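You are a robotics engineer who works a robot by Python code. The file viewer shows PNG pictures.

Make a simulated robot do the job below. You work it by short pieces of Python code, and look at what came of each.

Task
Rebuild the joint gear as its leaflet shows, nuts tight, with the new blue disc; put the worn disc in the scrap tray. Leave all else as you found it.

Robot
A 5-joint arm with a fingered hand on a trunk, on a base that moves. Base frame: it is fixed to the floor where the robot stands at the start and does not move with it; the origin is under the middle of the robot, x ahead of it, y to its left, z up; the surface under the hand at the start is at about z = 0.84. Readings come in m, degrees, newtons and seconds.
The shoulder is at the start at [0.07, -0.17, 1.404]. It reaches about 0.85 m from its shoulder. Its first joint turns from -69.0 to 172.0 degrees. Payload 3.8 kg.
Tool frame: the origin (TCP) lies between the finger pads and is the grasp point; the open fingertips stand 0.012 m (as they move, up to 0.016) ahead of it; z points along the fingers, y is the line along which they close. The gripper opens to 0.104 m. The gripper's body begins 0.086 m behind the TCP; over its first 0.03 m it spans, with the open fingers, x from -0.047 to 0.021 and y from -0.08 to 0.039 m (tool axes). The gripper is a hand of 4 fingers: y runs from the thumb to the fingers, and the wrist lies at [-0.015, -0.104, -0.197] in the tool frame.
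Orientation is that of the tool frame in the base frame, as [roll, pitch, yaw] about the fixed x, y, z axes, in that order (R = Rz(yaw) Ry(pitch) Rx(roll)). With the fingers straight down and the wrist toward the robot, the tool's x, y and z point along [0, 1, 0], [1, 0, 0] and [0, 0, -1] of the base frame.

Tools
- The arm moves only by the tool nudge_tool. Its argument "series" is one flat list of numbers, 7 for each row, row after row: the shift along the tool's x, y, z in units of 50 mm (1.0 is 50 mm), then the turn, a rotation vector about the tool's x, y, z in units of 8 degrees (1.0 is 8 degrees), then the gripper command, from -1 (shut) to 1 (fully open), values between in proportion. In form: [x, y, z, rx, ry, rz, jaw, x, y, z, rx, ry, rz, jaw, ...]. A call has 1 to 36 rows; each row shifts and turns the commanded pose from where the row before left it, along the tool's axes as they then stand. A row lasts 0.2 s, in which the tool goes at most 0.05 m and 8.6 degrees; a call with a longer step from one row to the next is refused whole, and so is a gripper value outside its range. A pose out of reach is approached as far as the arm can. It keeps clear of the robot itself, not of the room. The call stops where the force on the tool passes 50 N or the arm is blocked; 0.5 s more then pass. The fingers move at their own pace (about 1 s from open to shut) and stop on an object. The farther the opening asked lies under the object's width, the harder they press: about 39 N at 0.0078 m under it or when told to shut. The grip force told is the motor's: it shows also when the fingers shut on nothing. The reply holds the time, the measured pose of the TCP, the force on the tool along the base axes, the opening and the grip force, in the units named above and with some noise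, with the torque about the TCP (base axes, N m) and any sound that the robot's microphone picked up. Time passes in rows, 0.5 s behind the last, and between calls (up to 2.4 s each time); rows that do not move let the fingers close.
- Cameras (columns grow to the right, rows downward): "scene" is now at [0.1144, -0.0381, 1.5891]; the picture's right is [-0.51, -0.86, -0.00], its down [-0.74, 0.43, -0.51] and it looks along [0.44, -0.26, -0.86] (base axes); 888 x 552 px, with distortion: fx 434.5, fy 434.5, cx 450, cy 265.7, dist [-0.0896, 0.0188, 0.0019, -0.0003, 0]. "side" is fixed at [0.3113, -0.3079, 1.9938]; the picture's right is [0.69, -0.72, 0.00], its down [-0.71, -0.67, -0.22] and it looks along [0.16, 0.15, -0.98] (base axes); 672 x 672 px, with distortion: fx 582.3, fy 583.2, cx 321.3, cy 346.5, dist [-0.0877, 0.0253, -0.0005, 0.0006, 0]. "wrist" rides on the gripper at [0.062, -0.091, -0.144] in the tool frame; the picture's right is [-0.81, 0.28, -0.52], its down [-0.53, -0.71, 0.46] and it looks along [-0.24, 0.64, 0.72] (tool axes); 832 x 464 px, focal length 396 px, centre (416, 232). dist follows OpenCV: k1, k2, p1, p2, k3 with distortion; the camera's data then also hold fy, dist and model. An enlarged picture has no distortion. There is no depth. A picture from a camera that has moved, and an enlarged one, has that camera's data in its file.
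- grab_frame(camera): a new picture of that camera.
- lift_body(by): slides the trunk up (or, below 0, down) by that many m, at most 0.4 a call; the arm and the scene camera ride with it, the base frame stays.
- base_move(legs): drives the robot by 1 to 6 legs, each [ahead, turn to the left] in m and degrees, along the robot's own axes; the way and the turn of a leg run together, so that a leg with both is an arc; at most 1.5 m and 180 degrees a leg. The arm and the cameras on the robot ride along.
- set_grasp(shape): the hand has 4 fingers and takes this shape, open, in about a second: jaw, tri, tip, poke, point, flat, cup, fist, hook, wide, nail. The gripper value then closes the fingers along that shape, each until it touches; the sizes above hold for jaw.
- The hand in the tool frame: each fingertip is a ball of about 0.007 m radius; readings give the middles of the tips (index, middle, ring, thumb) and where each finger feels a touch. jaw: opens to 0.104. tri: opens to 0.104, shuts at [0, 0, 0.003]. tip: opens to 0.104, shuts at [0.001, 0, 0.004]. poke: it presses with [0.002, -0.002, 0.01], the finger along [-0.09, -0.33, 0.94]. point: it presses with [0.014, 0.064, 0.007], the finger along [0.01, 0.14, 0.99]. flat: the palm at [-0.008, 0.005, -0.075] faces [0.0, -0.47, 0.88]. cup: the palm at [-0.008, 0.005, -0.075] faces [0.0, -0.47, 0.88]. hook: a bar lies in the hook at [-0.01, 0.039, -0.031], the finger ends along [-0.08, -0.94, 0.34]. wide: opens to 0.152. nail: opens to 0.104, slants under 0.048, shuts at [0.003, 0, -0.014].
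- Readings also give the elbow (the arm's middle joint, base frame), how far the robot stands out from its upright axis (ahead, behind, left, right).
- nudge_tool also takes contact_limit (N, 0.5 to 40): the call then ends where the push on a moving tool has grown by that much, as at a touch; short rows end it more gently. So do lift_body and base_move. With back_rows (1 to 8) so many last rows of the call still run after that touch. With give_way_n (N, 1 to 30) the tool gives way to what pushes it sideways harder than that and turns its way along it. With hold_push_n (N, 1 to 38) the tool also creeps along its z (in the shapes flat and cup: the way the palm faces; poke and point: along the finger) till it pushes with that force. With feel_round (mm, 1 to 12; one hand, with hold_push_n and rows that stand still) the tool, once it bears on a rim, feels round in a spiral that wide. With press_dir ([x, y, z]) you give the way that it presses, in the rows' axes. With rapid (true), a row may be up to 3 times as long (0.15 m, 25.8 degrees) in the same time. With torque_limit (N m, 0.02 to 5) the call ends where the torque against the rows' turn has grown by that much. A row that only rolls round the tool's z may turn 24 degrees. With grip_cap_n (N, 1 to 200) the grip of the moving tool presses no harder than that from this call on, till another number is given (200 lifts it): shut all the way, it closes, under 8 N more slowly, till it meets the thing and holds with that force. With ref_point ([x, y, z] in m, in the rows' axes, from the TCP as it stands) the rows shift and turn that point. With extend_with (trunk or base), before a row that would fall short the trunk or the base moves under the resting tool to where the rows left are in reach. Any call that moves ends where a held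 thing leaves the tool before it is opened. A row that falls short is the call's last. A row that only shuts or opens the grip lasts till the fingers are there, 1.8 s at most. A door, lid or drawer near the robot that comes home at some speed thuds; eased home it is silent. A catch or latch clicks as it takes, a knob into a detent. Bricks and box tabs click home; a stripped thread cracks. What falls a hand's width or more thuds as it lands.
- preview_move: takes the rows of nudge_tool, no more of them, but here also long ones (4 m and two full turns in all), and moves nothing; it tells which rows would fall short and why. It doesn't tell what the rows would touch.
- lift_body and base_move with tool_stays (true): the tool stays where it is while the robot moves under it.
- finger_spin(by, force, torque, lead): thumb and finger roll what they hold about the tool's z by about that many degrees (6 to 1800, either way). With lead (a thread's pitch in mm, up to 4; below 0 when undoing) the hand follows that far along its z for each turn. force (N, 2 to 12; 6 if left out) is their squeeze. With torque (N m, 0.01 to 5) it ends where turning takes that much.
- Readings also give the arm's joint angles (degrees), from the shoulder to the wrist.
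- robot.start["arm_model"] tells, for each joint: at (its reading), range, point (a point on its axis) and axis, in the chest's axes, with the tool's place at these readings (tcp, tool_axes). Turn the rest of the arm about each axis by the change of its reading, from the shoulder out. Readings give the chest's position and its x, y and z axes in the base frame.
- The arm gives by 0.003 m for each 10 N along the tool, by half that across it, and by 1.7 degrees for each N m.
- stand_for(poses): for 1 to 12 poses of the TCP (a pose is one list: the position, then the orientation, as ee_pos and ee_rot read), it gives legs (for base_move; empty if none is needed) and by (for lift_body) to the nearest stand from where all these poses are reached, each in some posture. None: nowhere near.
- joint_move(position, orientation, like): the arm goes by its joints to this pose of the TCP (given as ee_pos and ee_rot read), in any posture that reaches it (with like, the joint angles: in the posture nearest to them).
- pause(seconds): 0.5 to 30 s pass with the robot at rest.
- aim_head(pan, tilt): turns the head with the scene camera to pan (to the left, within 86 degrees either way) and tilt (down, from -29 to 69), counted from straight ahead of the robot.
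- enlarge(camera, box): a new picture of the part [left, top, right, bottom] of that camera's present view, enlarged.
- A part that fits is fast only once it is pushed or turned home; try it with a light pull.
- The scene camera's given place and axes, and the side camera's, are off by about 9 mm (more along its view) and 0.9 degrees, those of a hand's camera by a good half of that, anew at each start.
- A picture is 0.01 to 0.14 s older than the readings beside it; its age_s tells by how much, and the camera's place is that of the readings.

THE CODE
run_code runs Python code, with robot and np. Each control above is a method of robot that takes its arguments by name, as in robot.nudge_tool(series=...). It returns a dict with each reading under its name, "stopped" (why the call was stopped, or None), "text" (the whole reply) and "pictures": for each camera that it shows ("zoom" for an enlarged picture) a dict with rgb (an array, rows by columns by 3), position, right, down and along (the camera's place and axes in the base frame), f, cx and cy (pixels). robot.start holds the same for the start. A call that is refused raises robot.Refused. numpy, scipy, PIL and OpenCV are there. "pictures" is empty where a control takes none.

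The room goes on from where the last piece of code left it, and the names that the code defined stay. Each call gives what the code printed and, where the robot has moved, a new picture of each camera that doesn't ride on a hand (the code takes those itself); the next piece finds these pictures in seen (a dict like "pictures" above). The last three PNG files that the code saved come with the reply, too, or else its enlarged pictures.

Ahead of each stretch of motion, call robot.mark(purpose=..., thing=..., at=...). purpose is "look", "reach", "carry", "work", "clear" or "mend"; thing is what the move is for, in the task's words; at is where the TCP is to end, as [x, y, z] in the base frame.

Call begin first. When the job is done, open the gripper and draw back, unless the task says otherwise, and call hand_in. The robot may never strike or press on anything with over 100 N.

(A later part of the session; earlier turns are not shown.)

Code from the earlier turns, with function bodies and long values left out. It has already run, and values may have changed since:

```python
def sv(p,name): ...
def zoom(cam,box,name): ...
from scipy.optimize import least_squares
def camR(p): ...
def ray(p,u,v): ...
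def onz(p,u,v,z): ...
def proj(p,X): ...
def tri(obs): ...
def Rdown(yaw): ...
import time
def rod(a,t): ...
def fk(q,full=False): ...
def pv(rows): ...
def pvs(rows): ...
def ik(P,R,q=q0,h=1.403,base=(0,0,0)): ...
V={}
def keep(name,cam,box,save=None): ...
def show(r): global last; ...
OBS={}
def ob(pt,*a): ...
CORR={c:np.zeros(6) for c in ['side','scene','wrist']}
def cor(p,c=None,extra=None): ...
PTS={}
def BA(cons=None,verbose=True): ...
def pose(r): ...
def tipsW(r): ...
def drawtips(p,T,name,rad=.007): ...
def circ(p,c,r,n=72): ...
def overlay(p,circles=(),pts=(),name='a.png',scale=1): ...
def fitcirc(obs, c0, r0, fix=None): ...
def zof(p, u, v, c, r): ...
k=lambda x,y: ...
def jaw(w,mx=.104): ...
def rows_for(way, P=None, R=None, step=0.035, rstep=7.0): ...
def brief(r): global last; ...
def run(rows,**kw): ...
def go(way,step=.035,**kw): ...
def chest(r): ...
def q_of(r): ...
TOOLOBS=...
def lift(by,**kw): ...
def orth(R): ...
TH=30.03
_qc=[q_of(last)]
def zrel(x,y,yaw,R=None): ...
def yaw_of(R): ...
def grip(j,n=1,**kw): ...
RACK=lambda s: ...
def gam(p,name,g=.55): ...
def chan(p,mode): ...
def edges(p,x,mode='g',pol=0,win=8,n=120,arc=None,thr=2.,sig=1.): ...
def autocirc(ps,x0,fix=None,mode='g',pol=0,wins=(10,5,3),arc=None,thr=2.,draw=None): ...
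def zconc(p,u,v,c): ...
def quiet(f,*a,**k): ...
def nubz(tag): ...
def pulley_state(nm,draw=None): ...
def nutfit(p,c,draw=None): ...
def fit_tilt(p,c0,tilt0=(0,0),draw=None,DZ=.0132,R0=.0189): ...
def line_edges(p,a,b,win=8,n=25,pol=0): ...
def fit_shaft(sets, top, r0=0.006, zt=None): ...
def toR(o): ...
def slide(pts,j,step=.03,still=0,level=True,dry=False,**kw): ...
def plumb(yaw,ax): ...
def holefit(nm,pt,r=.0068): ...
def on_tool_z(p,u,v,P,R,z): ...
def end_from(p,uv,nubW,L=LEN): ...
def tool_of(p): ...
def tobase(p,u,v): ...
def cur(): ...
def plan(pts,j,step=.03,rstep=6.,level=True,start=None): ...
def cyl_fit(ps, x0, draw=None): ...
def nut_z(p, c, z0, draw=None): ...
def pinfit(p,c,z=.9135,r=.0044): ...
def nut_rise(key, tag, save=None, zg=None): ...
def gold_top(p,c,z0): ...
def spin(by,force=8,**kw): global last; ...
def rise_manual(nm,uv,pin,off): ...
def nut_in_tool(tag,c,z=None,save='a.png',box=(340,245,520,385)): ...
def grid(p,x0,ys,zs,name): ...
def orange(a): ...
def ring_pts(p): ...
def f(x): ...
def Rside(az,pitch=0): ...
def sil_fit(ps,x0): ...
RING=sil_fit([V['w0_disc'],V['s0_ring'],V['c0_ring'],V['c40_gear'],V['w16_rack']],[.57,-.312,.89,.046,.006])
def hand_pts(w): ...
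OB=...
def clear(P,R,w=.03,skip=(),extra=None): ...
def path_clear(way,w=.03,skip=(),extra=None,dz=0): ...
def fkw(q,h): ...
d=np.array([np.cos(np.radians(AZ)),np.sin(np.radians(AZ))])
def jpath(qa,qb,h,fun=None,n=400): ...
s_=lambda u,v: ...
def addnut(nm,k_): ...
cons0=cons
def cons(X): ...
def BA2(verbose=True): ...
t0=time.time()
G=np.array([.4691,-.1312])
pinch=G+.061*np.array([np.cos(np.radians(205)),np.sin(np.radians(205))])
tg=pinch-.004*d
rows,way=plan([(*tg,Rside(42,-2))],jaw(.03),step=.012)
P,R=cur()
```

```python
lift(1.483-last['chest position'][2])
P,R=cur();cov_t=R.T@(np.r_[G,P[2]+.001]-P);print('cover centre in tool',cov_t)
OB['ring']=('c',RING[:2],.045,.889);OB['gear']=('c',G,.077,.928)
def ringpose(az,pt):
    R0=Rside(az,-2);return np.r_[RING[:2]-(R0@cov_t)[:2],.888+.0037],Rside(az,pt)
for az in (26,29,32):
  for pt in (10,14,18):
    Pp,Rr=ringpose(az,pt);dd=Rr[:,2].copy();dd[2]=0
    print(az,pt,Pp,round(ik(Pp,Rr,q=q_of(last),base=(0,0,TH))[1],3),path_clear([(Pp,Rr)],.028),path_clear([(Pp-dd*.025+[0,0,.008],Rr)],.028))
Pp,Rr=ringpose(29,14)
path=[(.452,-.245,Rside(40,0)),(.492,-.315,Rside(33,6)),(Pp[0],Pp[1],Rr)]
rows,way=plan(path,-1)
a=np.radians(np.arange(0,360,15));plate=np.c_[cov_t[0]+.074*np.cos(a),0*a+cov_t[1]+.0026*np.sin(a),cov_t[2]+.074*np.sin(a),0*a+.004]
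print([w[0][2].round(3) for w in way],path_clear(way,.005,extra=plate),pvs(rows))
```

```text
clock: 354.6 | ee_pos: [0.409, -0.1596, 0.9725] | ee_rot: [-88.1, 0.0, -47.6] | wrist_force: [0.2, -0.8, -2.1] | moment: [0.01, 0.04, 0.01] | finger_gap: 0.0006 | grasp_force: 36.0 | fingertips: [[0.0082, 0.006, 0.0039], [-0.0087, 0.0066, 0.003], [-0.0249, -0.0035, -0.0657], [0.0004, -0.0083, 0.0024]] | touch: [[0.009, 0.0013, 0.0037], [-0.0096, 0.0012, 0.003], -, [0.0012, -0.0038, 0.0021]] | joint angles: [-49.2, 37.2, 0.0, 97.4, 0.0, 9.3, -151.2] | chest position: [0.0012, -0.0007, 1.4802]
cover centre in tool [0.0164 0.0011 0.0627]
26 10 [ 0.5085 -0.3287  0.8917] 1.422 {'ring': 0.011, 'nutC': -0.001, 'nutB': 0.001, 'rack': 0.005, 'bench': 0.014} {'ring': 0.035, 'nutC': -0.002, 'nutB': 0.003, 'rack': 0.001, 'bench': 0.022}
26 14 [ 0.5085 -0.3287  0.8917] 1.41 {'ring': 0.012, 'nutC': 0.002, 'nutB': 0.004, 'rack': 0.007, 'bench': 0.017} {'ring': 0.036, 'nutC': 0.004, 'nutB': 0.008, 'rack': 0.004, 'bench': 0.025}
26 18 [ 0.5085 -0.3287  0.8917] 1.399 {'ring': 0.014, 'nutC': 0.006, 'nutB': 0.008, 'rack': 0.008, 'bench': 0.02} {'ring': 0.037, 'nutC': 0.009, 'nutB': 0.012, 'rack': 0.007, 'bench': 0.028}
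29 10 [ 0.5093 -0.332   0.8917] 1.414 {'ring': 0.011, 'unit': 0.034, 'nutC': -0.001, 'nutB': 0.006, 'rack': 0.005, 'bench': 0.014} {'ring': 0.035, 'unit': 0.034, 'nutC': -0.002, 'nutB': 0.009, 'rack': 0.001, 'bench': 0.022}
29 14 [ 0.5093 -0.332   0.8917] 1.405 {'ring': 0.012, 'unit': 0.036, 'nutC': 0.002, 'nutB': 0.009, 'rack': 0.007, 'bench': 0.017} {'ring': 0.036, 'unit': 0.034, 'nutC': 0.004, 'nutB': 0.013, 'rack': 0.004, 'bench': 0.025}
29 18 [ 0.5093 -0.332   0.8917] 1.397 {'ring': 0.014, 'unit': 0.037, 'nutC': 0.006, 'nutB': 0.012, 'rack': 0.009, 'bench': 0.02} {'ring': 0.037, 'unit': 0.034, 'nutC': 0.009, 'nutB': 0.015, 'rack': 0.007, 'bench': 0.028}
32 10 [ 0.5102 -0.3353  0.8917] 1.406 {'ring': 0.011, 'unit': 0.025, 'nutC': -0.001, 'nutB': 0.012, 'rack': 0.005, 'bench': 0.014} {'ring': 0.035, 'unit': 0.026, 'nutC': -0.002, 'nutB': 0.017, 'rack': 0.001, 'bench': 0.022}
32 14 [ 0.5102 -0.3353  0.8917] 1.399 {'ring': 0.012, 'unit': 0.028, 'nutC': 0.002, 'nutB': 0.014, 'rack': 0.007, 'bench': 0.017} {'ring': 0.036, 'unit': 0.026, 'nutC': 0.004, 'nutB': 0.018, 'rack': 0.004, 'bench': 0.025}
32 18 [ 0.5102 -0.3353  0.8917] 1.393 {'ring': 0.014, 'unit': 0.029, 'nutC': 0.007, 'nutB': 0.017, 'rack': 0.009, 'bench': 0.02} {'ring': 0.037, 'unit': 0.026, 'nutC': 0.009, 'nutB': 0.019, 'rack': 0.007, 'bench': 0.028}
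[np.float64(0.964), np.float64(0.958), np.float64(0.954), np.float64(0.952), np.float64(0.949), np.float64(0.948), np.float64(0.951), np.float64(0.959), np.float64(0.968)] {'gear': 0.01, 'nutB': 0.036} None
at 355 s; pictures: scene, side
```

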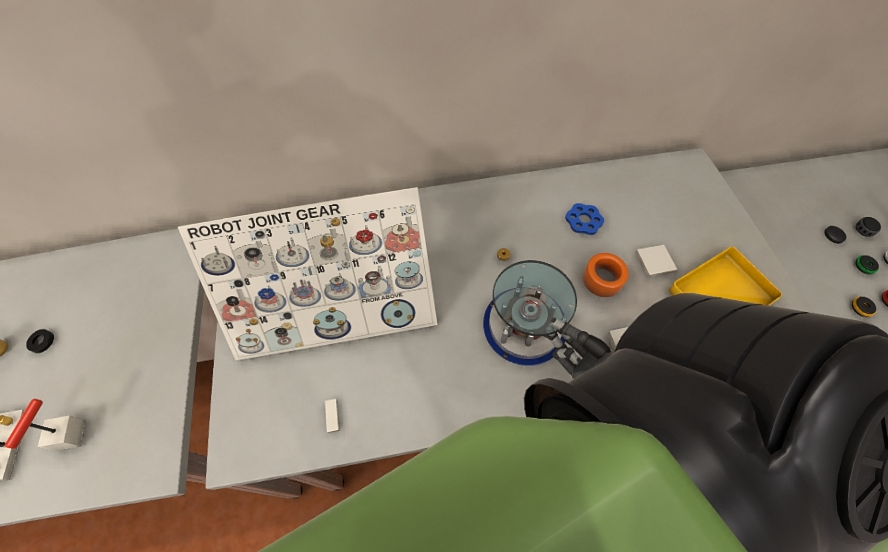

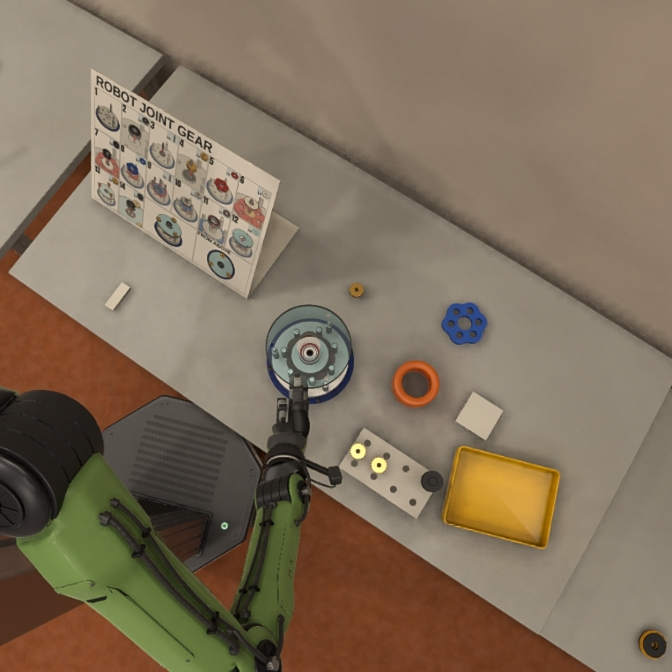

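```python
Pp,Rr=ringpose(31,16);Pp[:2]+=.004*Rr[:2,2]
path=[(.452,-.245,Rside(46,0)),(.494,-.312,Rside(38,6)),(Pp[0],Pp[1],Rr)]
rows,way=plan(path,-1);print([round(float(w[0][2]),3) for w in way],path_clear(way,.005,extra=plate))
slide(path,-1,step=.025)
P,R=cur();print(P)
keep('w46_all','wrist',[0,0,832,464],'a.png');keep('c46_cov','scene',[540,200,700,330],'b.png');keep('s46_cov','side',[345,320,485,500],'c.png')
```

```text
[0.97, 0.97, 0.971, 0.974, 0.97, 0.968, 0.968, 0.969, 0.973, 0.978] {'gear': 0.017}
clock: 357.4 | ee_pos: [0.5093, -0.3305, 0.9766] | ee_rot: [-106.1, 0.0, -59.0] | wrist_force: [0.3, 0.0, -1.4] | moment: [-0.02, 0.03, -0.02] | finger_gap: 0.0007 | grasp_force: 36.1 | fingertips: [[0.0079, 0.0053, 0.0042], [-0.0101, 0.0058, 0.0025], [-0.0249, -0.0035, -0.0657], [0.0001, -0.0082, 0.0021]] | touch: [[0.0079, 0.0018, 0.004], [-0.0096, 0.0018, 0.0031], -, [0.0005, -0.0045, 0.0023]] | joint angles: [-53.4, 64.5, 0.0, 84.2, 0.0, 6.4, -116.3] | joints allow a turn about the tool's z of: [0.0, 0.0] | chest position: [0.0004, 0.0002, 1.4829]
   aim [ 0.5132 -0.3322  0.9776] miss mm [-3.9  1.7 -1. ] deg [-0.05  0.09 -0.  ]
[ 0.5116 -0.3315  0.977 ]
at 357 s; pictures: scene, side, a.png, b.png, c.png
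```

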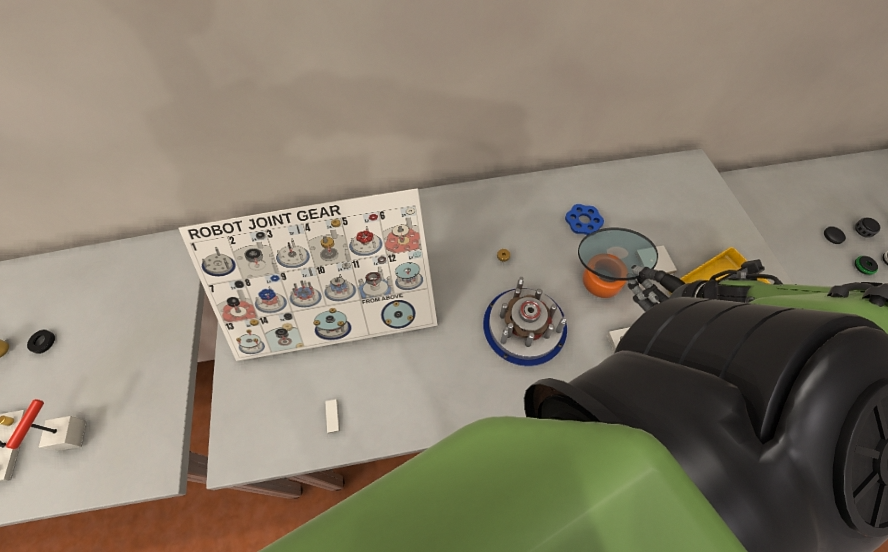

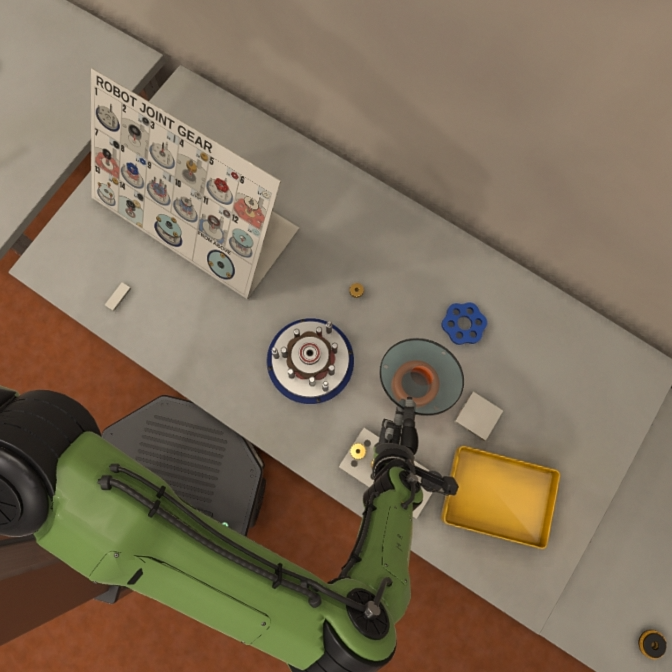

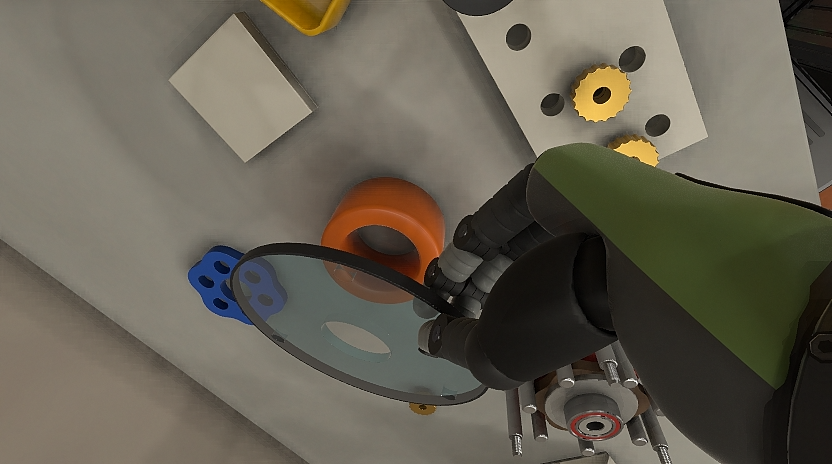

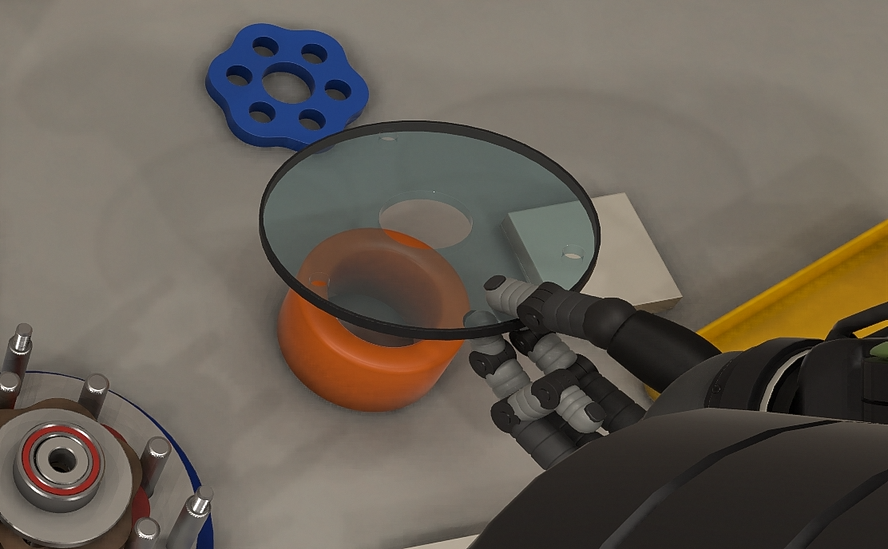

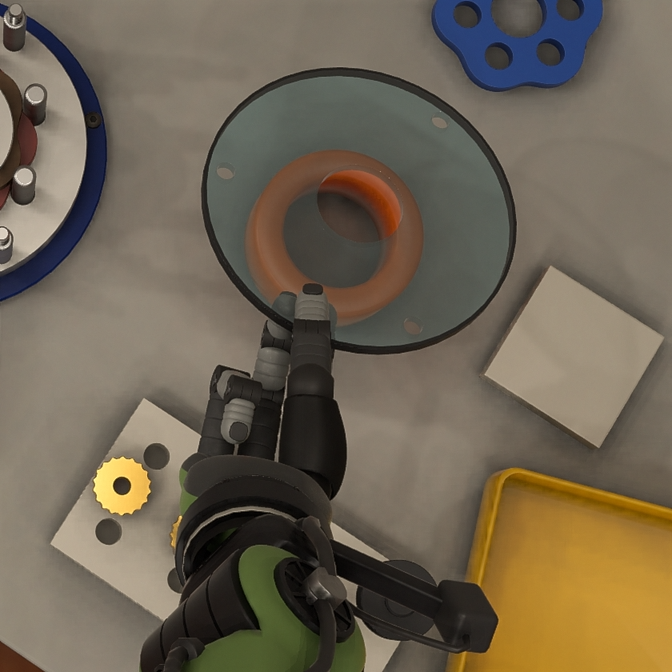

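```python
print(OB)
ps=robot.grab_frame(camera='side')['pictures']['side'];sv(ps,'a.png')
pc=robot.grab_frame(camera='scene')['pictures']['scene'];sv(pc,'b.png')
pw=robot.grab_frame(camera='wrist')['pictures']['wrist'];sv(pw,'c.png')
```

```text
{'gear': ('c', array([ 0.4691, -0.1312]), 0.077, 0.928), 'flange': ('c', array([ 0.4677, -0.1312]), 0.088, 0.85), 'ring': ('c', array([ 0.5721, -0.316 ]), 0.045, 0.889), 'unit': ('c', array([ 0.4455, -0.4545]), 0.02, 0.94), 'nutC': ('c', array([ 0.4078, -0.369 ]), 0.016, 0.876), 'nutB': ('c', array([ 0.4  , -0.324]), 0.016, 0.876), 'nutA': ('c', array([ 0.64, -0.1 ]), 0.016, 0.856), 'rack': ('b', array([ 0.4116, -0.393 ]), 9.9, (0.046, 0.09), 0.8615), 'tray': ('b', array([ 0.5235, -0.578 ]), 29, (0.074, 0.098), 0.88), 'bench': ('b', array([ 0.57, -0.15]), 9.9, (0.305, 1.2), 0.8405), 'pad': ('b', array([ 0.616, -0.451]), 10, (0.036, 0.036), 0.855), 'disc': ('c', array([ 0.738, -0.306]), 0.047, 0.851)}
at 357 s; pictures: a.png, b.png, c.png
```

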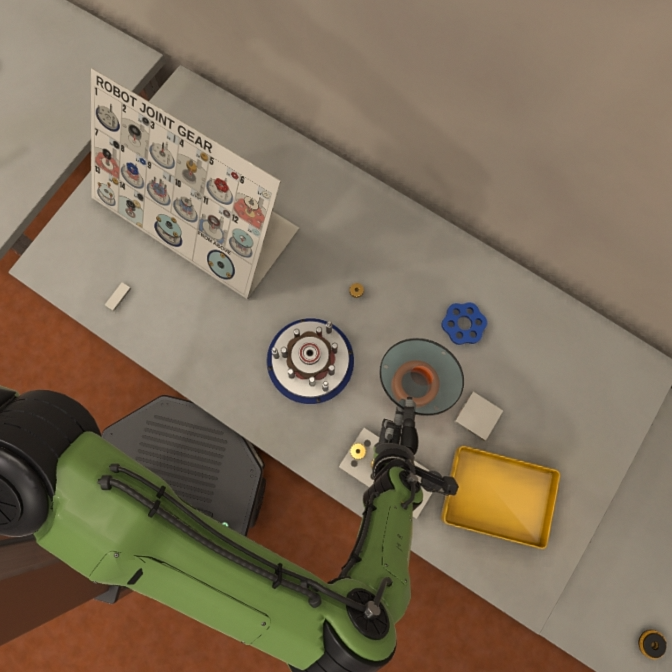

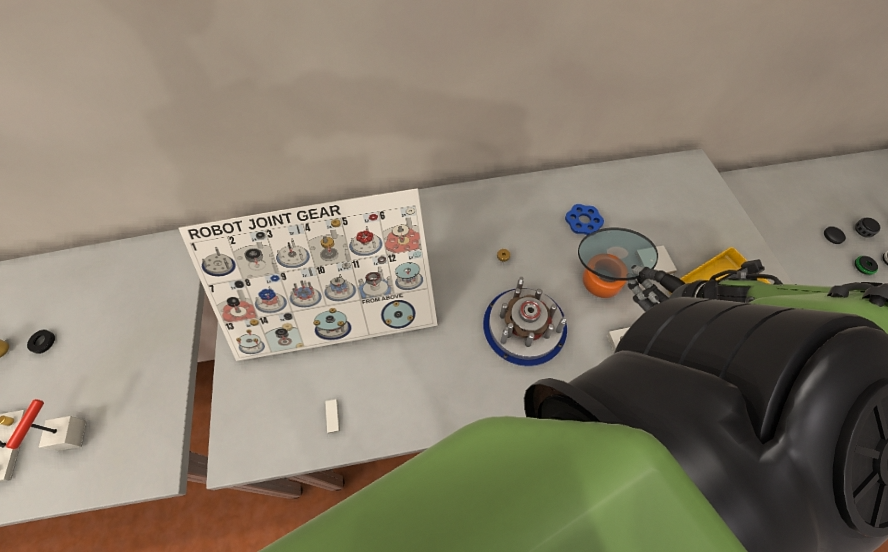

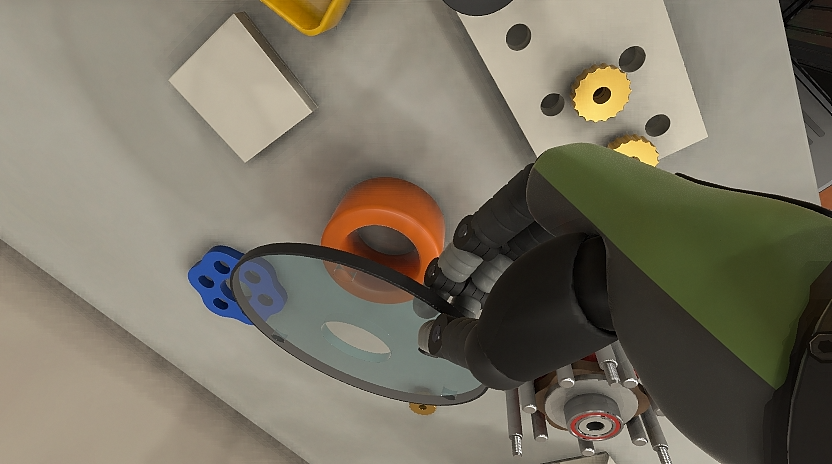

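```python
P,R=pose(last)
for zz in (0.93,0.91,0.892):
    print(zz,{k:round(v,3) for k,v in clear(np.r_[P[:2],zz],R,.008).items() if v<.04})
robot.mark(purpose='carry',thing='clear cover',at=[float(P[0]),float(P[1]),0.893])
lift(-0.040)
lift(-0.016,contact_limit=1.5)
pw=robot.grab_frame(camera='wrist')['pictures']['wrist'];sv(pw,'c.png')
keep('cv1','scene',(540,180,760,340),'b.png');keep('cv1s','side',(330,320,490,480),'a.png')
```

```text
0.93 {'ring': 0.027, 'unit': 0.038, 'nutC': 0.039}
0.91 {'ring': 0.012, 'unit': 0.035, 'nutC': 0.02, 'nutB': 0.025, 'rack': 0.026}
0.892 {'ring': 0.009, 'unit': 0.035, 'nutC': 0.005, 'nutB': 0.011, 'rack': 0.009, 'bench': 0.023}
clock: 358.3 | ee_pos: [0.5113, -0.3313, 0.9368] | ee_rot: [-106.2, 0.0, -59.0] | wrist_force: [0.0, -1.0, -2.0] | moment: [-0.03, 0.07, 0.0] | finger_gap: 0.0007 | grasp_force: 35.8 | fingertips: [[0.0079, 0.0053, 0.0042], [-0.0101, 0.0058, 0.0025], [-0.0249, -0.0035, -0.0657], [0.0001, -0.0082, 0.0021]] | touch: [[0.0074, 0.0018, 0.0036], [-0.0095, 0.002, 0.003], -, [-0.0004, -0.0044, 0.0016]] | joint angles: [-53.4, 64.7, 0.0, 84.0, 0.0, 6.6, -116.2] | chest position: [0.0001, -0.0005, 1.442]
clock: 359.9 | ee_pos: [0.5115, -0.3309, 0.9205] | ee_rot: [-106.2, 0.0, -59.0] | wrist_force: [-0.7, -0.3, -1.4] | moment: [-0.05, 0.05, -0.02] | finger_gap: 0.0009 | grasp_force: 36.1 | fingertips: [[0.0094, 0.0047, 0.0028], [-0.0084, 0.0062, 0.0031], [-0.0249, -0.0035, -0.0657], [0.0002, -0.0089, 0.0018]] | touch: [[0.0092, 0.0007, 0.0036], [-0.0091, 0.0024, 0.0035], -, [-0.0005, -0.0038, 0.0016]] | joint angles: [-53.4, 64.6, 0.0, 84.0, 0.0, 6.6, -116.2] | chest position: [-0.0003, -0.0005, 1.4247]
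at 360 s; pictures: scene, side, c.png, b.png, a.png
```

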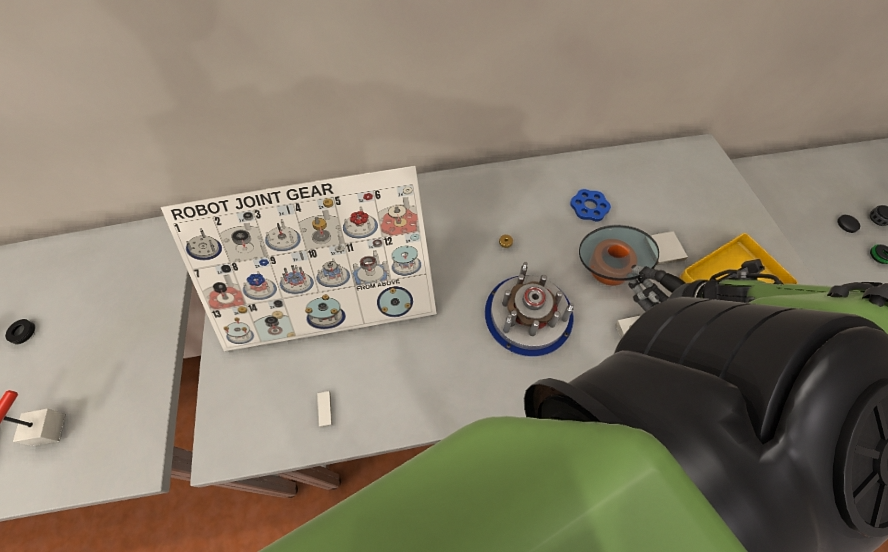

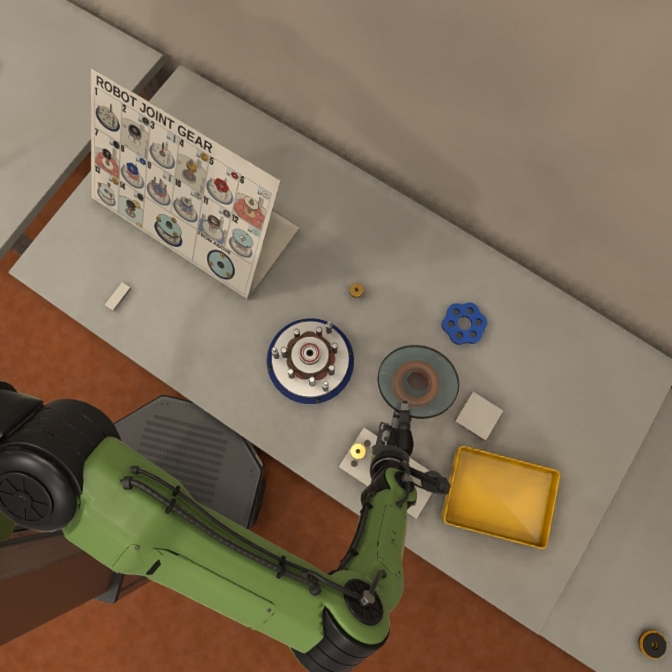

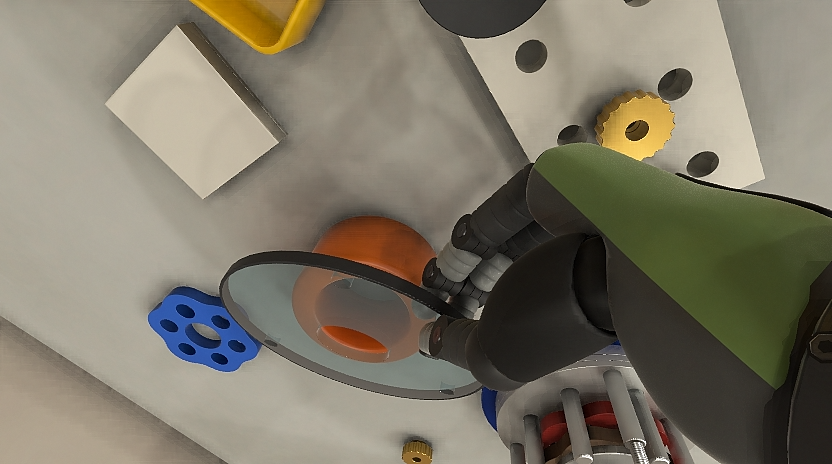

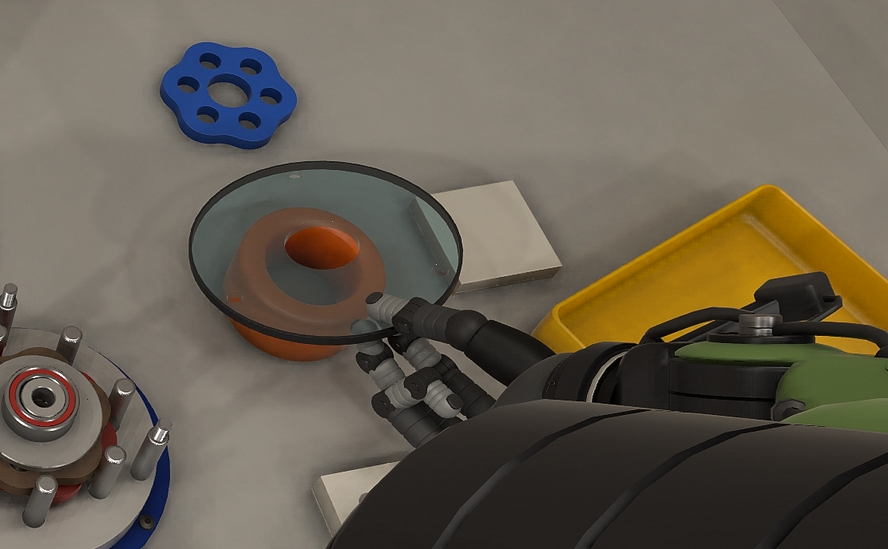

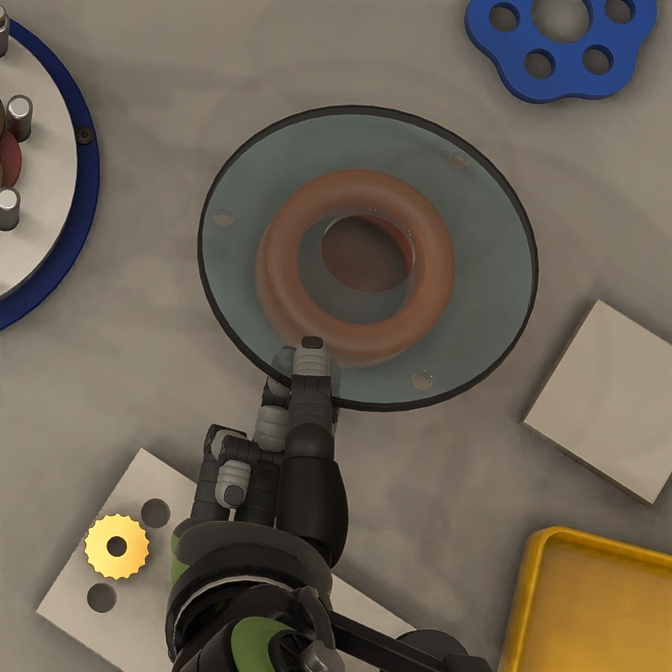

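```python
grip(-1,1,grip_cap_n=5)
lift(-0.026,contact_limit=4)
pw=robot.grab_frame(camera='wrist')['pictures']['wrist'];sv(pw,'c.png')
keep('cv2','scene',(540,170,760,330),'b.png');keep('cv2s','side',(330,320,490,480),'a.png')
```

```text
clock: 360.6 | ee_pos: [0.5115, -0.3309, 0.9206] | ee_rot: [-106.2, 0.0, -59.0] | wrist_force: [0.9, 0.6, -1.4] | mean force: [-0.12, 0.27, -0.98] | moment: [0.0, 0.01, 0.01] | finger_gap: 0.0 | grasp_force: 9.4 | fingertips: [[0.0089, 0.0039, 0.0026], [-0.0086, 0.0071, 0.0041], [-0.0249, -0.0035, -0.0657], [-0.001, -0.0099, 0.0033]] | touch: [[0.0077, -0.0002, 0.0032], [-0.0091, 0.0014, 0.0044], -, [0.0008, -0.0052, 0.0021]] | joint angles: [-53.4, 64.6, 0.0, 84.0, 0.0, 6.7, -116.3] | joints allow a turn about the tool's z of: [0.0, 0.0] | chest position: [-0.0002, -0.0005, 1.4248]
clock: 362.6 | ee_pos: [0.5113, -0.3305, 0.8955] | ee_rot: [-106.1, 0.0, -59.0] | wrist_force: [0.1, 0.2, 0.2] | moment: [0.0, 0.01, 0.0] | finger_gap: 0.0032 | grasp_force: 5.2 | fingertips: [[0.0093, 0.0066, 0.0041], [-0.0085, 0.0082, 0.0031], [-0.0256, -0.0053, -0.0645], [-0.0003, -0.0101, 0.004]] | touch: [[0.0092, 0.002, 0.0029], [-0.0094, 0.0025, 0.0025], -, [0.0003, -0.0051, 0.0038]] | joint angles: [-53.3, 64.5, 0.0, 83.9, 0.0, 6.8, -116.4] | chest position: [0.0008, -0.0009, 1.4002]
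at 363 s; pictures: scene, side, c.png, b.png, a.png
```

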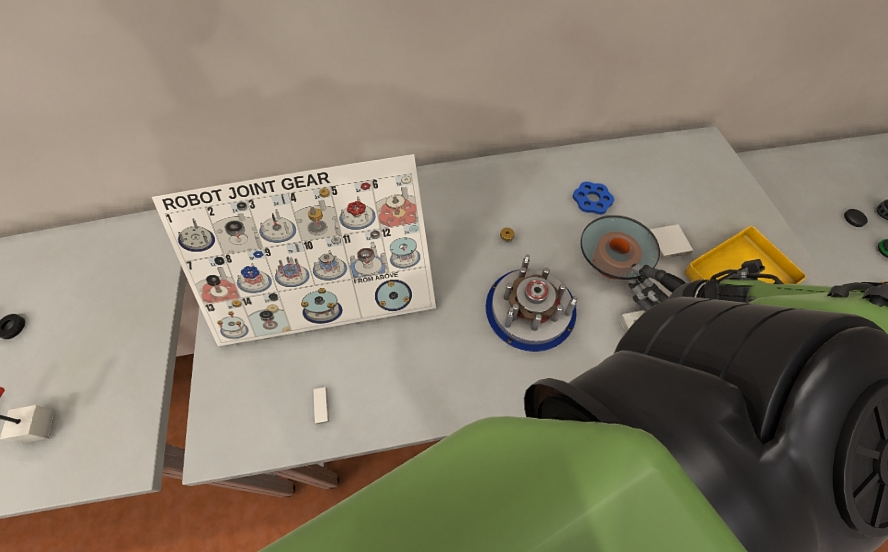

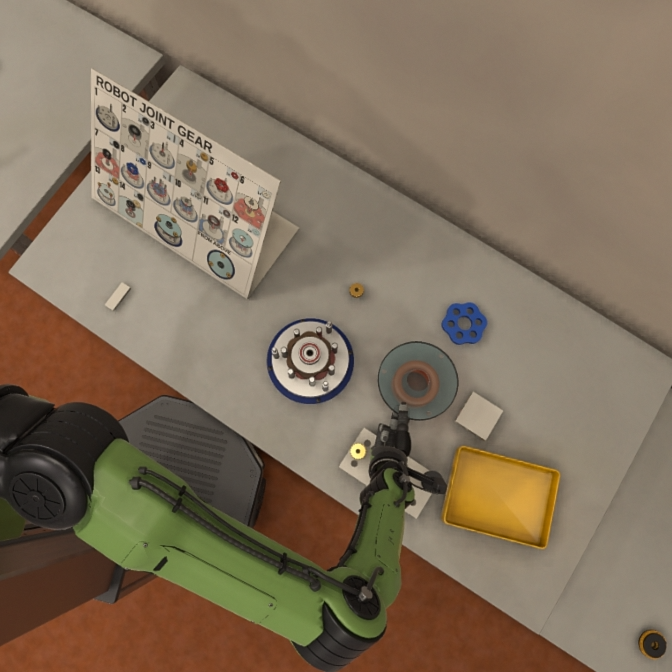

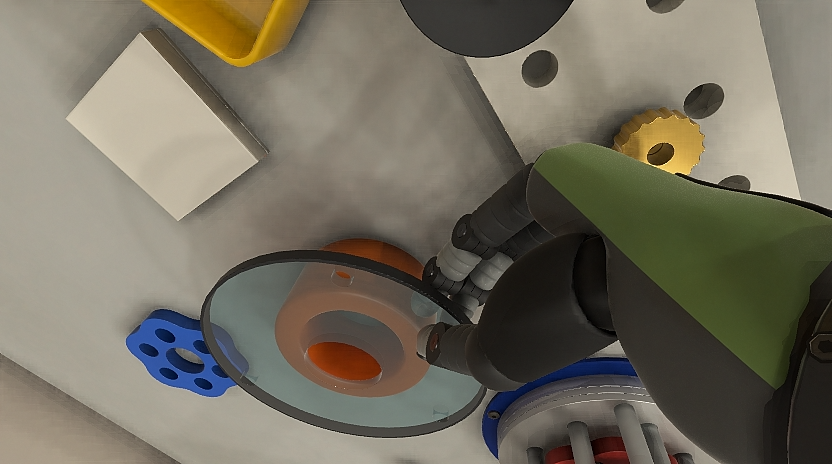

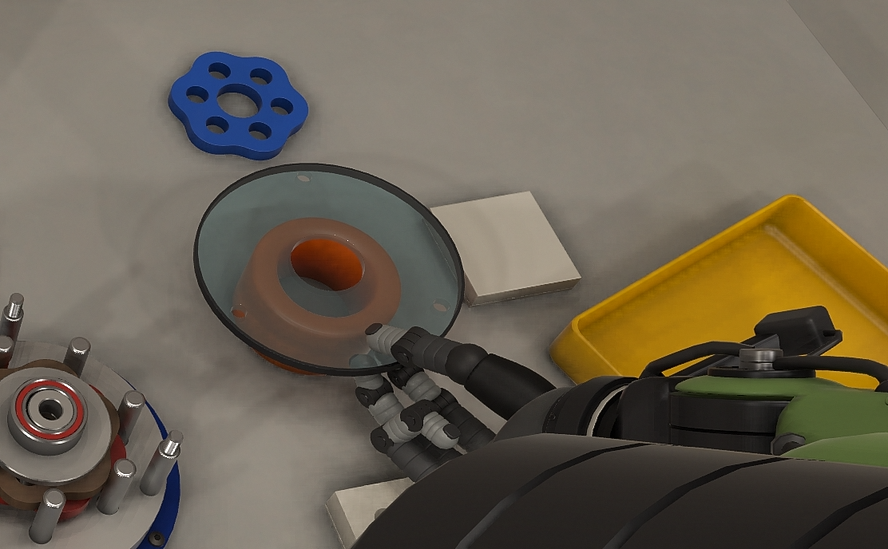

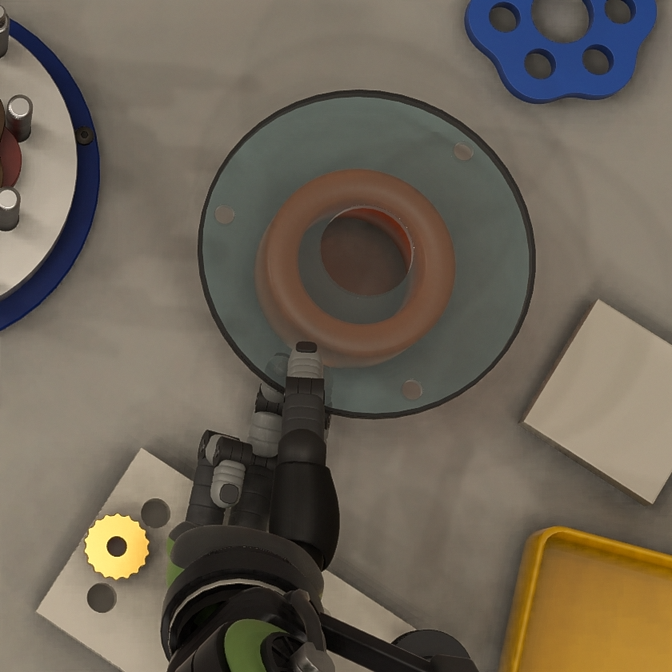

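```python
P,R=pose(last); q=q_of(last); h=last['chest position'][2]; print(P,q,h)
xc=autocirc([V['cv2s']],[0.576,-0.312,0.8955,0.0761],fix={2:0.8955},pol=1,wins=(20,8,4))
for w in (.02,.024,.028):
  for dz in (0,-.002):
    print(w,dz,{k:round(v,3) for k,v in clear(P+[0,0,dz],R,w).items() if v<.02})
back=-np.r_[R[:2,2]/np.linalg.norm(R[:2,2])]
for d in (.015,.03,.035):
  for az in (31,33,35,37):
    for pt in (16,14,12):
        try:
            z0=P[2]-zrel(P[0],P[1],0,R); Q=P[:2]+d*back; z=z0+zrel(*Q,0,Rside(az,pt))
            print(d,az,pt,round(z,4),{k:round(v,3) for k,v in clear(np.r_[Q,z],Rside(az,pt),.026).items() if v<.02})
        except Exception as e: print(d,az,pt,e)
```

```text
[ 0.5113 -0.3305  0.8955] [ -53.3   64.5   83.9    6.8 -116.4] 1.4002
   circ [ 0.5747 -0.3144  0.8955  0.0768] inliers 38 / 116
0.02 0 {'ring': 0.009, 'nutC': 0.009, 'nutB': 0.015, 'rack': 0.013}
0.02 -0.002 {'ring': 0.009, 'nutC': 0.007, 'nutB': 0.014, 'rack': 0.011}
0.024 0 {'ring': 0.01, 'nutC': 0.009, 'nutB': 0.015, 'rack': 0.013}
0.024 -0.002 {'ring': 0.01, 'nutC': 0.007, 'nutB': 0.014, 'rack': 0.011}
0.028 0 {'ring': 0.01, 'nutC': 0.009, 'nutB': 0.015, 'rack': 0.012}
0.028 -0.002 {'ring': 0.01, 'nutC': 0.007, 'nutB': 0.014, 'rack': 0.011}
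0.015 31 16 0.8865 {'nutC': -0.006, 'nutB': 0.007, 'rack': -0.004, 'bench': 0.013}
0.015 31 14 0.8829 {'ring': 0.019, 'nutC': -0.011, 'nutB': 0.005, 'rack': -0.004, 'bench': 0.008}
0.015 31 12 0.8791 {'ring': 0.019, 'nutC': -0.013, 'nutB': 0.005, 'rack': -0.01, 'bench': 0.003}
0.015 33 16 0.8897 {'nutC': -0.003, 'nutB': 0.011, 'rack': -0.002, 'bench': 0.017}
0.015 33 14 0.8867 {'nutC': -0.008, 'nutB': 0.009, 'rack': -0.003, 'bench': 0.012}
0.015 33 12 0.8836 {'nutC': -0.012, 'nutB': 0.008, 'rack': -0.005, 'bench': 0.008}
0.015 35 16 0.8929 {'nutC': 0.001, 'nutB': 0.015, 'rack': 0.001, 'bench': 0.02}
0.015 35 14 0.8905 {'nutC': -0.004, 'nutB': 0.013, 'rack': -0.001, 'bench': 0.016}
0.015 35 12 0.8881 {'nutC': -0.008, 'nutB': 0.011, 'rack': -0.002, 'bench': 0.012}
0.015 37 16 0.8961 {'nutC': 0.005, 'nutB': 0.02, 'rack': 0.004}
0.015 37 14 0.8944 {'nutC': 0.001, 'nutB': 0.017, 'rack': 0.002, 'bench': 0.02}
0.015 37 12 0.8925 {'nutC': -0.003, 'nutB': 0.015, 'rack': -0.0, 'bench': 0.017}
0.03 31 16 0.8782 {'nutC': -0.014, 'nutB': 0.008, 'rack': -0.01, 'bench': 0.005}
0.03 31 14 0.8745 {'nutC': -0.014, 'nutB': 0.008, 'rack': -0.011, 'bench': -0.0}
0.03 31 12 0.8707 {'nutC': -0.018, 'nutB': 0.008, 'rack': -0.014, 'bench': -0.005}
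0.03 33 16 0.8817 {'nutC': -0.012, 'nutB': 0.012, 'rack': -0.01, 'bench': 0.009}
0.03 33 14 0.8787 {'nutC': -0.014, 'nutB': 0.011, 'rack': -0.01, 'bench': 0.004}
0.03 33 12 0.8756 {'nutC': -0.014, 'nutB': 0.011, 'rack': -0.011, 'bench': -0.0}
0.03 35 16 0.8853 {'nutC': -0.008, 'nutB': 0.014, 'rack': -0.009, 'bench': 0.012}
0.03 35 14 0.8829 {'nutC': -0.013, 'nutB': 0.014, 'rack': -0.01, 'bench': 0.008}
0.03 35 12 0.8805 {'nutC': -0.014, 'nutB': 0.014, 'rack': -0.01, 'bench': 0.004}
0.03 37 16 0.8889 {'nutC': -0.004, 'nutB': 0.015, 'rack': -0.005, 'bench': 0.016}
0.03 37 14 0.8871 {'nutC': -0.008, 'nutB': 0.015, 'rack': -0.008, 'bench': 0.013}
0.03 37 12 0.8853 {'nutC': -0.011, 'nutB': 0.015, 'rack': -0.01, 'bench': 0.009}
0.035 31 16 0.8755 {'nutC': -0.014, 'nutB': 0.01, 'rack': -0.01, 'bench': 0.002}
0.035 31 14 0.8718 {'nutC': -0.014, 'nutB': 0.01, 'rack': -0.011, 'bench': -0.003}
0.035 31 12 0.868 {'nutC': -0.018, 'nutB': 0.01, 'rack': -0.014, 'bench': -0.008}
0.035 33 16 0.8792 {'nutC': -0.014, 'nutB': 0.011, 'rack': -0.01, 'bench': 0.006}
0.035 33 14 0.8761 {'nutC': -0.014, 'nutB': 0.011, 'rack': -0.011, 'bench': 0.002}
0.035 33 12 0.8731 {'nutC': -0.014, 'nutB': 0.011, 'rack': -0.011, 'bench': -0.003}
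0.035 35 16 0.8829 {'nutC': -0.01, 'nutB': 0.012, 'rack': -0.01, 'bench': 0.01}
0.035 35 14 0.8805 {'nutC': -0.013, 'nutB': 0.012, 'rack': -0.01, 'bench': 0.006}
0.035 35 12 0.8781 {'nutC': -0.014, 'nutB': 0.013, 'rack': -0.011, 'bench': 0.002}
0.035 37 16 0.8866 {'nutC': -0.006, 'nutB': 0.014, 'rack': -0.007, 'bench': 0.014}
0.035 37 14 0.8847 {'nutC': -0.009, 'nutB': 0.014, 'rack': -0.01, 'bench': 0.01}
0.035 37 12 0.883 {'nutC': -0.013, 'nutB': 0.014, 'rack': -0.01, 'bench': 0.007}
at 363 s; pictures: none, as the robot has not moved
```

```python
CC=np.array([0.5747,-0.3144]);
def covclear(P,R,w,zc=.8917):
    H=hand_pts(w);W=P+H[:,:3]@R.T
    d=np.maximum(np.linalg.norm(W[:,:2]-CC,axis=1)-.0765,0);dz=np.maximum(np.abs(W[:,2]-zc)-.0037,0)
    c=np.hypot(d,dz)-H[:,3]; return round(float(c.min()),4),int(c.argmin())
P0=P+[0,0,-.002]; _qc[0]=q; z0=P0[2]-zrel(P[0],P[1],0,R); print(covclear(P0,R,.03))
for d in (.012,.024,.036):
  res=[]
  for az in range(31,46,2):
    for pt in (16,18,20,22,24,26):
      for s in (-.005,0,.005,.01):
        try:
            _qc[0]=q; Q=P[:2]+d*back+s*np.array([-back[1],back[0]]); Rr=Rside(az,pt); z=z0+zrel(*Q,0,Rr); c=clear(np.r_[Q,z],Rr,.03); cc=covclear(np.r_[Q,z],Rr,.03)
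            res.append((round(min(min(c.values()),cc[0]*1.3),4),d,az,pt,s,round(z,4),min(c,key=c.get),round(min(c.values()),4),cc,_qc[0].round(0).tolist()))
        except Exception as e: pass
  for r in sorted(res,reverse=True)[:8]: print(r)
```

```text
(0.0097, 0)
(0.0084, 0.012, 31, 24, -0.005, np.float64(0.8968), 'rack', 0.0084, (0.0068, 0), [-61.0, 73.0, 90.0, 1.0, -108.0])
(0.0082, 0.012, 33, 20, 0.01, np.float64(0.8968), 'rack', 0.0083, (0.0063, 0), [-58.0, 69.0, 83.0, 8.0, -113.0])
(0.0078, 0.012, 31, 22, 0.01, np.float64(0.8972), 'rack', 0.0095, (0.006, 0), [-59.0, 71.0, 86.0, 5.0, -109.0])
(0.0077, 0.012, 35, 22, -0.005, np.float64(0.8975), 'rack', 0.0078, (0.0059, 0), [-60.0, 72.0, 87.0, 6.0, -113.0])
(0.0077, 0.012, 35, 18, 0.01, np.float64(0.8972), 'rack', 0.0081, (0.0059, 0), [-56.0, 68.0, 81.0, 12.0, -116.0])
(0.0077, 0.012, 33, 22, 0, np.float64(0.8968), 'rack', 0.0077, (0.0064, 0), [-60.0, 71.0, 87.0, 5.0, -111.0])
(0.0077, 0.012, 31, 24, 0, np.float64(0.8975), 'rack', 0.0095, (0.0059, 0), [-61.0, 74.0, 89.0, 2.0, -107.0])
(0.0077, 0.012, 31, 22, 0.005, np.float64(0.8962), 'rack', 0.0077, (0.007, 0), [-59.0, 71.0, 87.0, 4.0, -110.0])
(0.0131, 0.024, 43, 26, -0.005, np.float64(0.9002), 'rack', 0.0131, (0.0108, 0), [-65.0, 77.0, 85.0, 11.0, -115.0])
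(0.0127, 0.024, 43, 26, 0, np.float64(0.9013), 'unit', 0.0129, (0.0098, 0), [-65.0, 77.0, 84.0, 12.0, -114.0])
(0.0126, 0.024, 45, 26, -0.005, np.float64(0.9019), 'rack', 0.0147, (0.0097, 0), [-65.0, 78.0, 84.0, 13.0, -116.0])
(0.0125, 0.024, 41, 26, 0, np.float64(0.8997), 'rack', 0.0125, (0.0109, 0), [-65.0, 77.0, 85.0, 10.0, -113.0])
(0.012, 0.024, 43, 24, 0, np.float64(0.9013), 'unit', 0.0123, (0.0092, 0), [-63.0, 75.0, 83.0, 13.0, -116.0])
(0.012, 0.024, 39, 26, 0.005, np.float64(0.8992), 'rack', 0.012, (0.0112, 0), [-64.0, 76.0, 85.0, 9.0, -112.0])
(0.0118, 0.024, 45, 24, -0.005, np.float64(0.9022), 'rack', 0.0134, (0.0091, 0), [-64.0, 76.0, 83.0, 14.0, -118.0])
(0.0116, 0.024, 37, 26, 0.01, np.float64(0.8988), 'rack', 0.0116, (0.0116, 0), [-64.0, 76.0, 85.0, 9.0, -110.0])
(0.0073, 0.036, 45, 26, 0, np.float64(0.8986), 'nutC', 0.0073, (0.0172, 10), [-65.0, 76.0, 83.0, 14.0, -117.0])
(0.0071, 0.036, 43, 26, 0.005, np.float64(0.8979), 'nutC', 0.0071, (0.016, 10), [-65.0, 76.0, 83.0, 13.0, -116.0])
(0.006, 0.036, 45, 24, 0, np.float64(0.8988), 'nutC', 0.006, (0.018, 10), [-64.0, 74.0, 82.0, 16.0, -119.0])
(0.006, 0.036, 41, 26, 0.01, np.float64(0.8973), 'unit', 0.006, (0.015, 10), [-65.0, 76.0, 82.0, 13.0, -114.0])
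(0.0059, 0.036, 45, 26, -0.005, np.float64(0.8974), 'nutC', 0.0059, (0.0169, 10), [-65.0, 76.0, 84.0, 13.0, -117.0])
(0.0056, 0.036, 43, 26, 0, np.float64(0.8967), 'nutC', 0.0056, (0.0155, 10), [-65.0, 76.0, 84.0, 12.0, -116.0])
(0.0056, 0.036, 43, 24, 0.005, np.float64(0.8979), 'nutC', 0.0056, (0.0166, 10), [-63.0, 74.0, 81.0, 15.0, -118.0])
(0.0056, 0.036, 41, 24, 0.01, np.float64(0.897), 'nutC', 0.0056, (0.0154, 10), [-63.0, 73.0, 81.0, 14.0, -116.0])
at 363 s; pictures: none, as the robot has not moved
```

```python
def horiz(P,R,w):
    H=hand_pts(w);W=P+H[:,:3]@R.T; m=(W[:,2]-H[:,3]<.896)
    return round(float((np.linalg.norm(W[:,:2]-CC,axis=1)-.0765-H[:,3])[m].min()),4)
sidev=np.array([-back[1],back[0]])
wp=[(*(P[:2]+.012*back),Rside(33,22)),(*(P[:2]+.025*back),Rside(40,26))]
rows,way=plan(wp,jaw(.03),step=.008,rstep=4,start=(P0,R))
for w in way:
    c=clear(np.array(w[0]),w[1],.03);print(np.round(w[0],4),min(c,key=c.get),round(min(c.values()),4),covclear(np.array(w[0]),w[1],.03),horiz(np.array(w[0]),w[1],.03))
```

```text
[ 0.5062 -0.3336  0.8956] rack 0.0083 (0.0075, 0) -0.011
[ 0.501  -0.3367  0.8968] rack 0.0077 (0.0064, 0) -0.0041
[ 0.4973 -0.3389  0.8975] rack 0.0084 (0.0073, 0) 0.0004
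[ 0.4936 -0.3411  0.8981] rack 0.0098 (0.0095, 0) 0.0048
[ 0.4899 -0.3434  0.8985] rack 0.0113 (0.0125, 0) 0.0091
at 363 s; pictures: none, as the robot has not moved
```

```python
lift(-0.002)
robot.mark(purpose='clear',thing='clear cover',at=[0.490,-0.343,0.8985])
grip(jaw(.03),2)
slide(wp,jaw(.03),step=.008,contact_limit=5)
pw=robot.grab_frame(camera='wrist')['pictures']['wrist'];sv(pw,'c.png')
keep('cv3','scene',(540,170,760,330),'b.png');keep('cv3s','side',(330,320,490,480),'a.png')
```

```text
clock: 363.3 | ee_pos: [0.5113, -0.3309, 0.8925] | ee_rot: [-106.1, 0.0, -59.0] | wrist_force: [-1.6, 0.1, 0.3] | moment: [0.03, -0.03, -0.01] | finger_gap: 0.0032 | grasp_force: 4.5 | fingertips: [[0.0094, 0.0063, 0.0037], [-0.0085, 0.0082, 0.0031], [-0.0256, -0.0053, -0.0645], [-0.0003, -0.0101, 0.004]] | touch: [[0.0092, 0.0023, 0.003], [-0.0093, 0.0023, 0.0029], -, [-0.0003, -0.0049, 0.005]] | joint angles: [-53.3, 64.5, 0.0, 83.9, 0.0, 6.8, -116.4] | chest position: [0.0009, -0.0, 1.3987]
clock: 364.8 | ee_pos: [0.512, -0.3297, 0.8933] | ee_rot: [-106.2, 0.0, -58.7] | wrist_force: [2.8, 0.6, 1.9] | mean force: [0.47, 0.0, 0.48] | moment: [-0.05, 0.02, 0.05] | finger_gap: 0.0307 | grasp_force: 0.0 | fingertips: [[0.0096, 0.0222, 0.0036], [-0.0077, 0.0212, 0.004], [-0.0252, -0.0066, -0.0559], [-0.0004, -0.0235, 0.0029]] | touch: [-, [-0.0107, 0.0501, -0.0519], -, -] | joint angles: [-53.5, 64.8, 0.0, 84.1, 0.0, 6.6, -116.2] | joints allow a turn about the tool's z of: [0.0, 0.0] | chest position: [0.0012, 0.0004, 1.3989]
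clock: 366.1 | ee_pos: [0.5056, -0.331, 0.8974] | ee_rot: [-110.3, 0.0, -57.5] | wrist_force: [3.3, 1.0, 6.6] | moment: [-0.13, 0.18, 0.03] | finger_gap: 0.0315 | grasp_force: 0.0 | fingertips: [[0.0096, 0.0222, 0.0036], [-0.0084, 0.022, 0.0028], [-0.025, -0.0072, -0.0546], [-0.0004, -0.0235, 0.0029]] | touch: [-, [-0.0109, 0.0546, -0.0399], -, -] | joint angles: [-57.8, 69.7, 0.0, 86.3, 0.0, 5.1, -112.3] | joints allow a turn about the tool's z of: [0.0, 0.0] | chest position: [0.0007, 0.0005, 1.3989] | stopped in row 3: the force on the tool changed by as much as was asked; the commanded pose now lies on the row's line, as far along as the tool got
   aim [ 0.4899 -0.3434  0.8957] miss mm [15.7 12.4  1.7] deg [ 3.37 -4.6  -7.49]
at 366 s; pictures: scene, side, c.png, b.png, a.png
```

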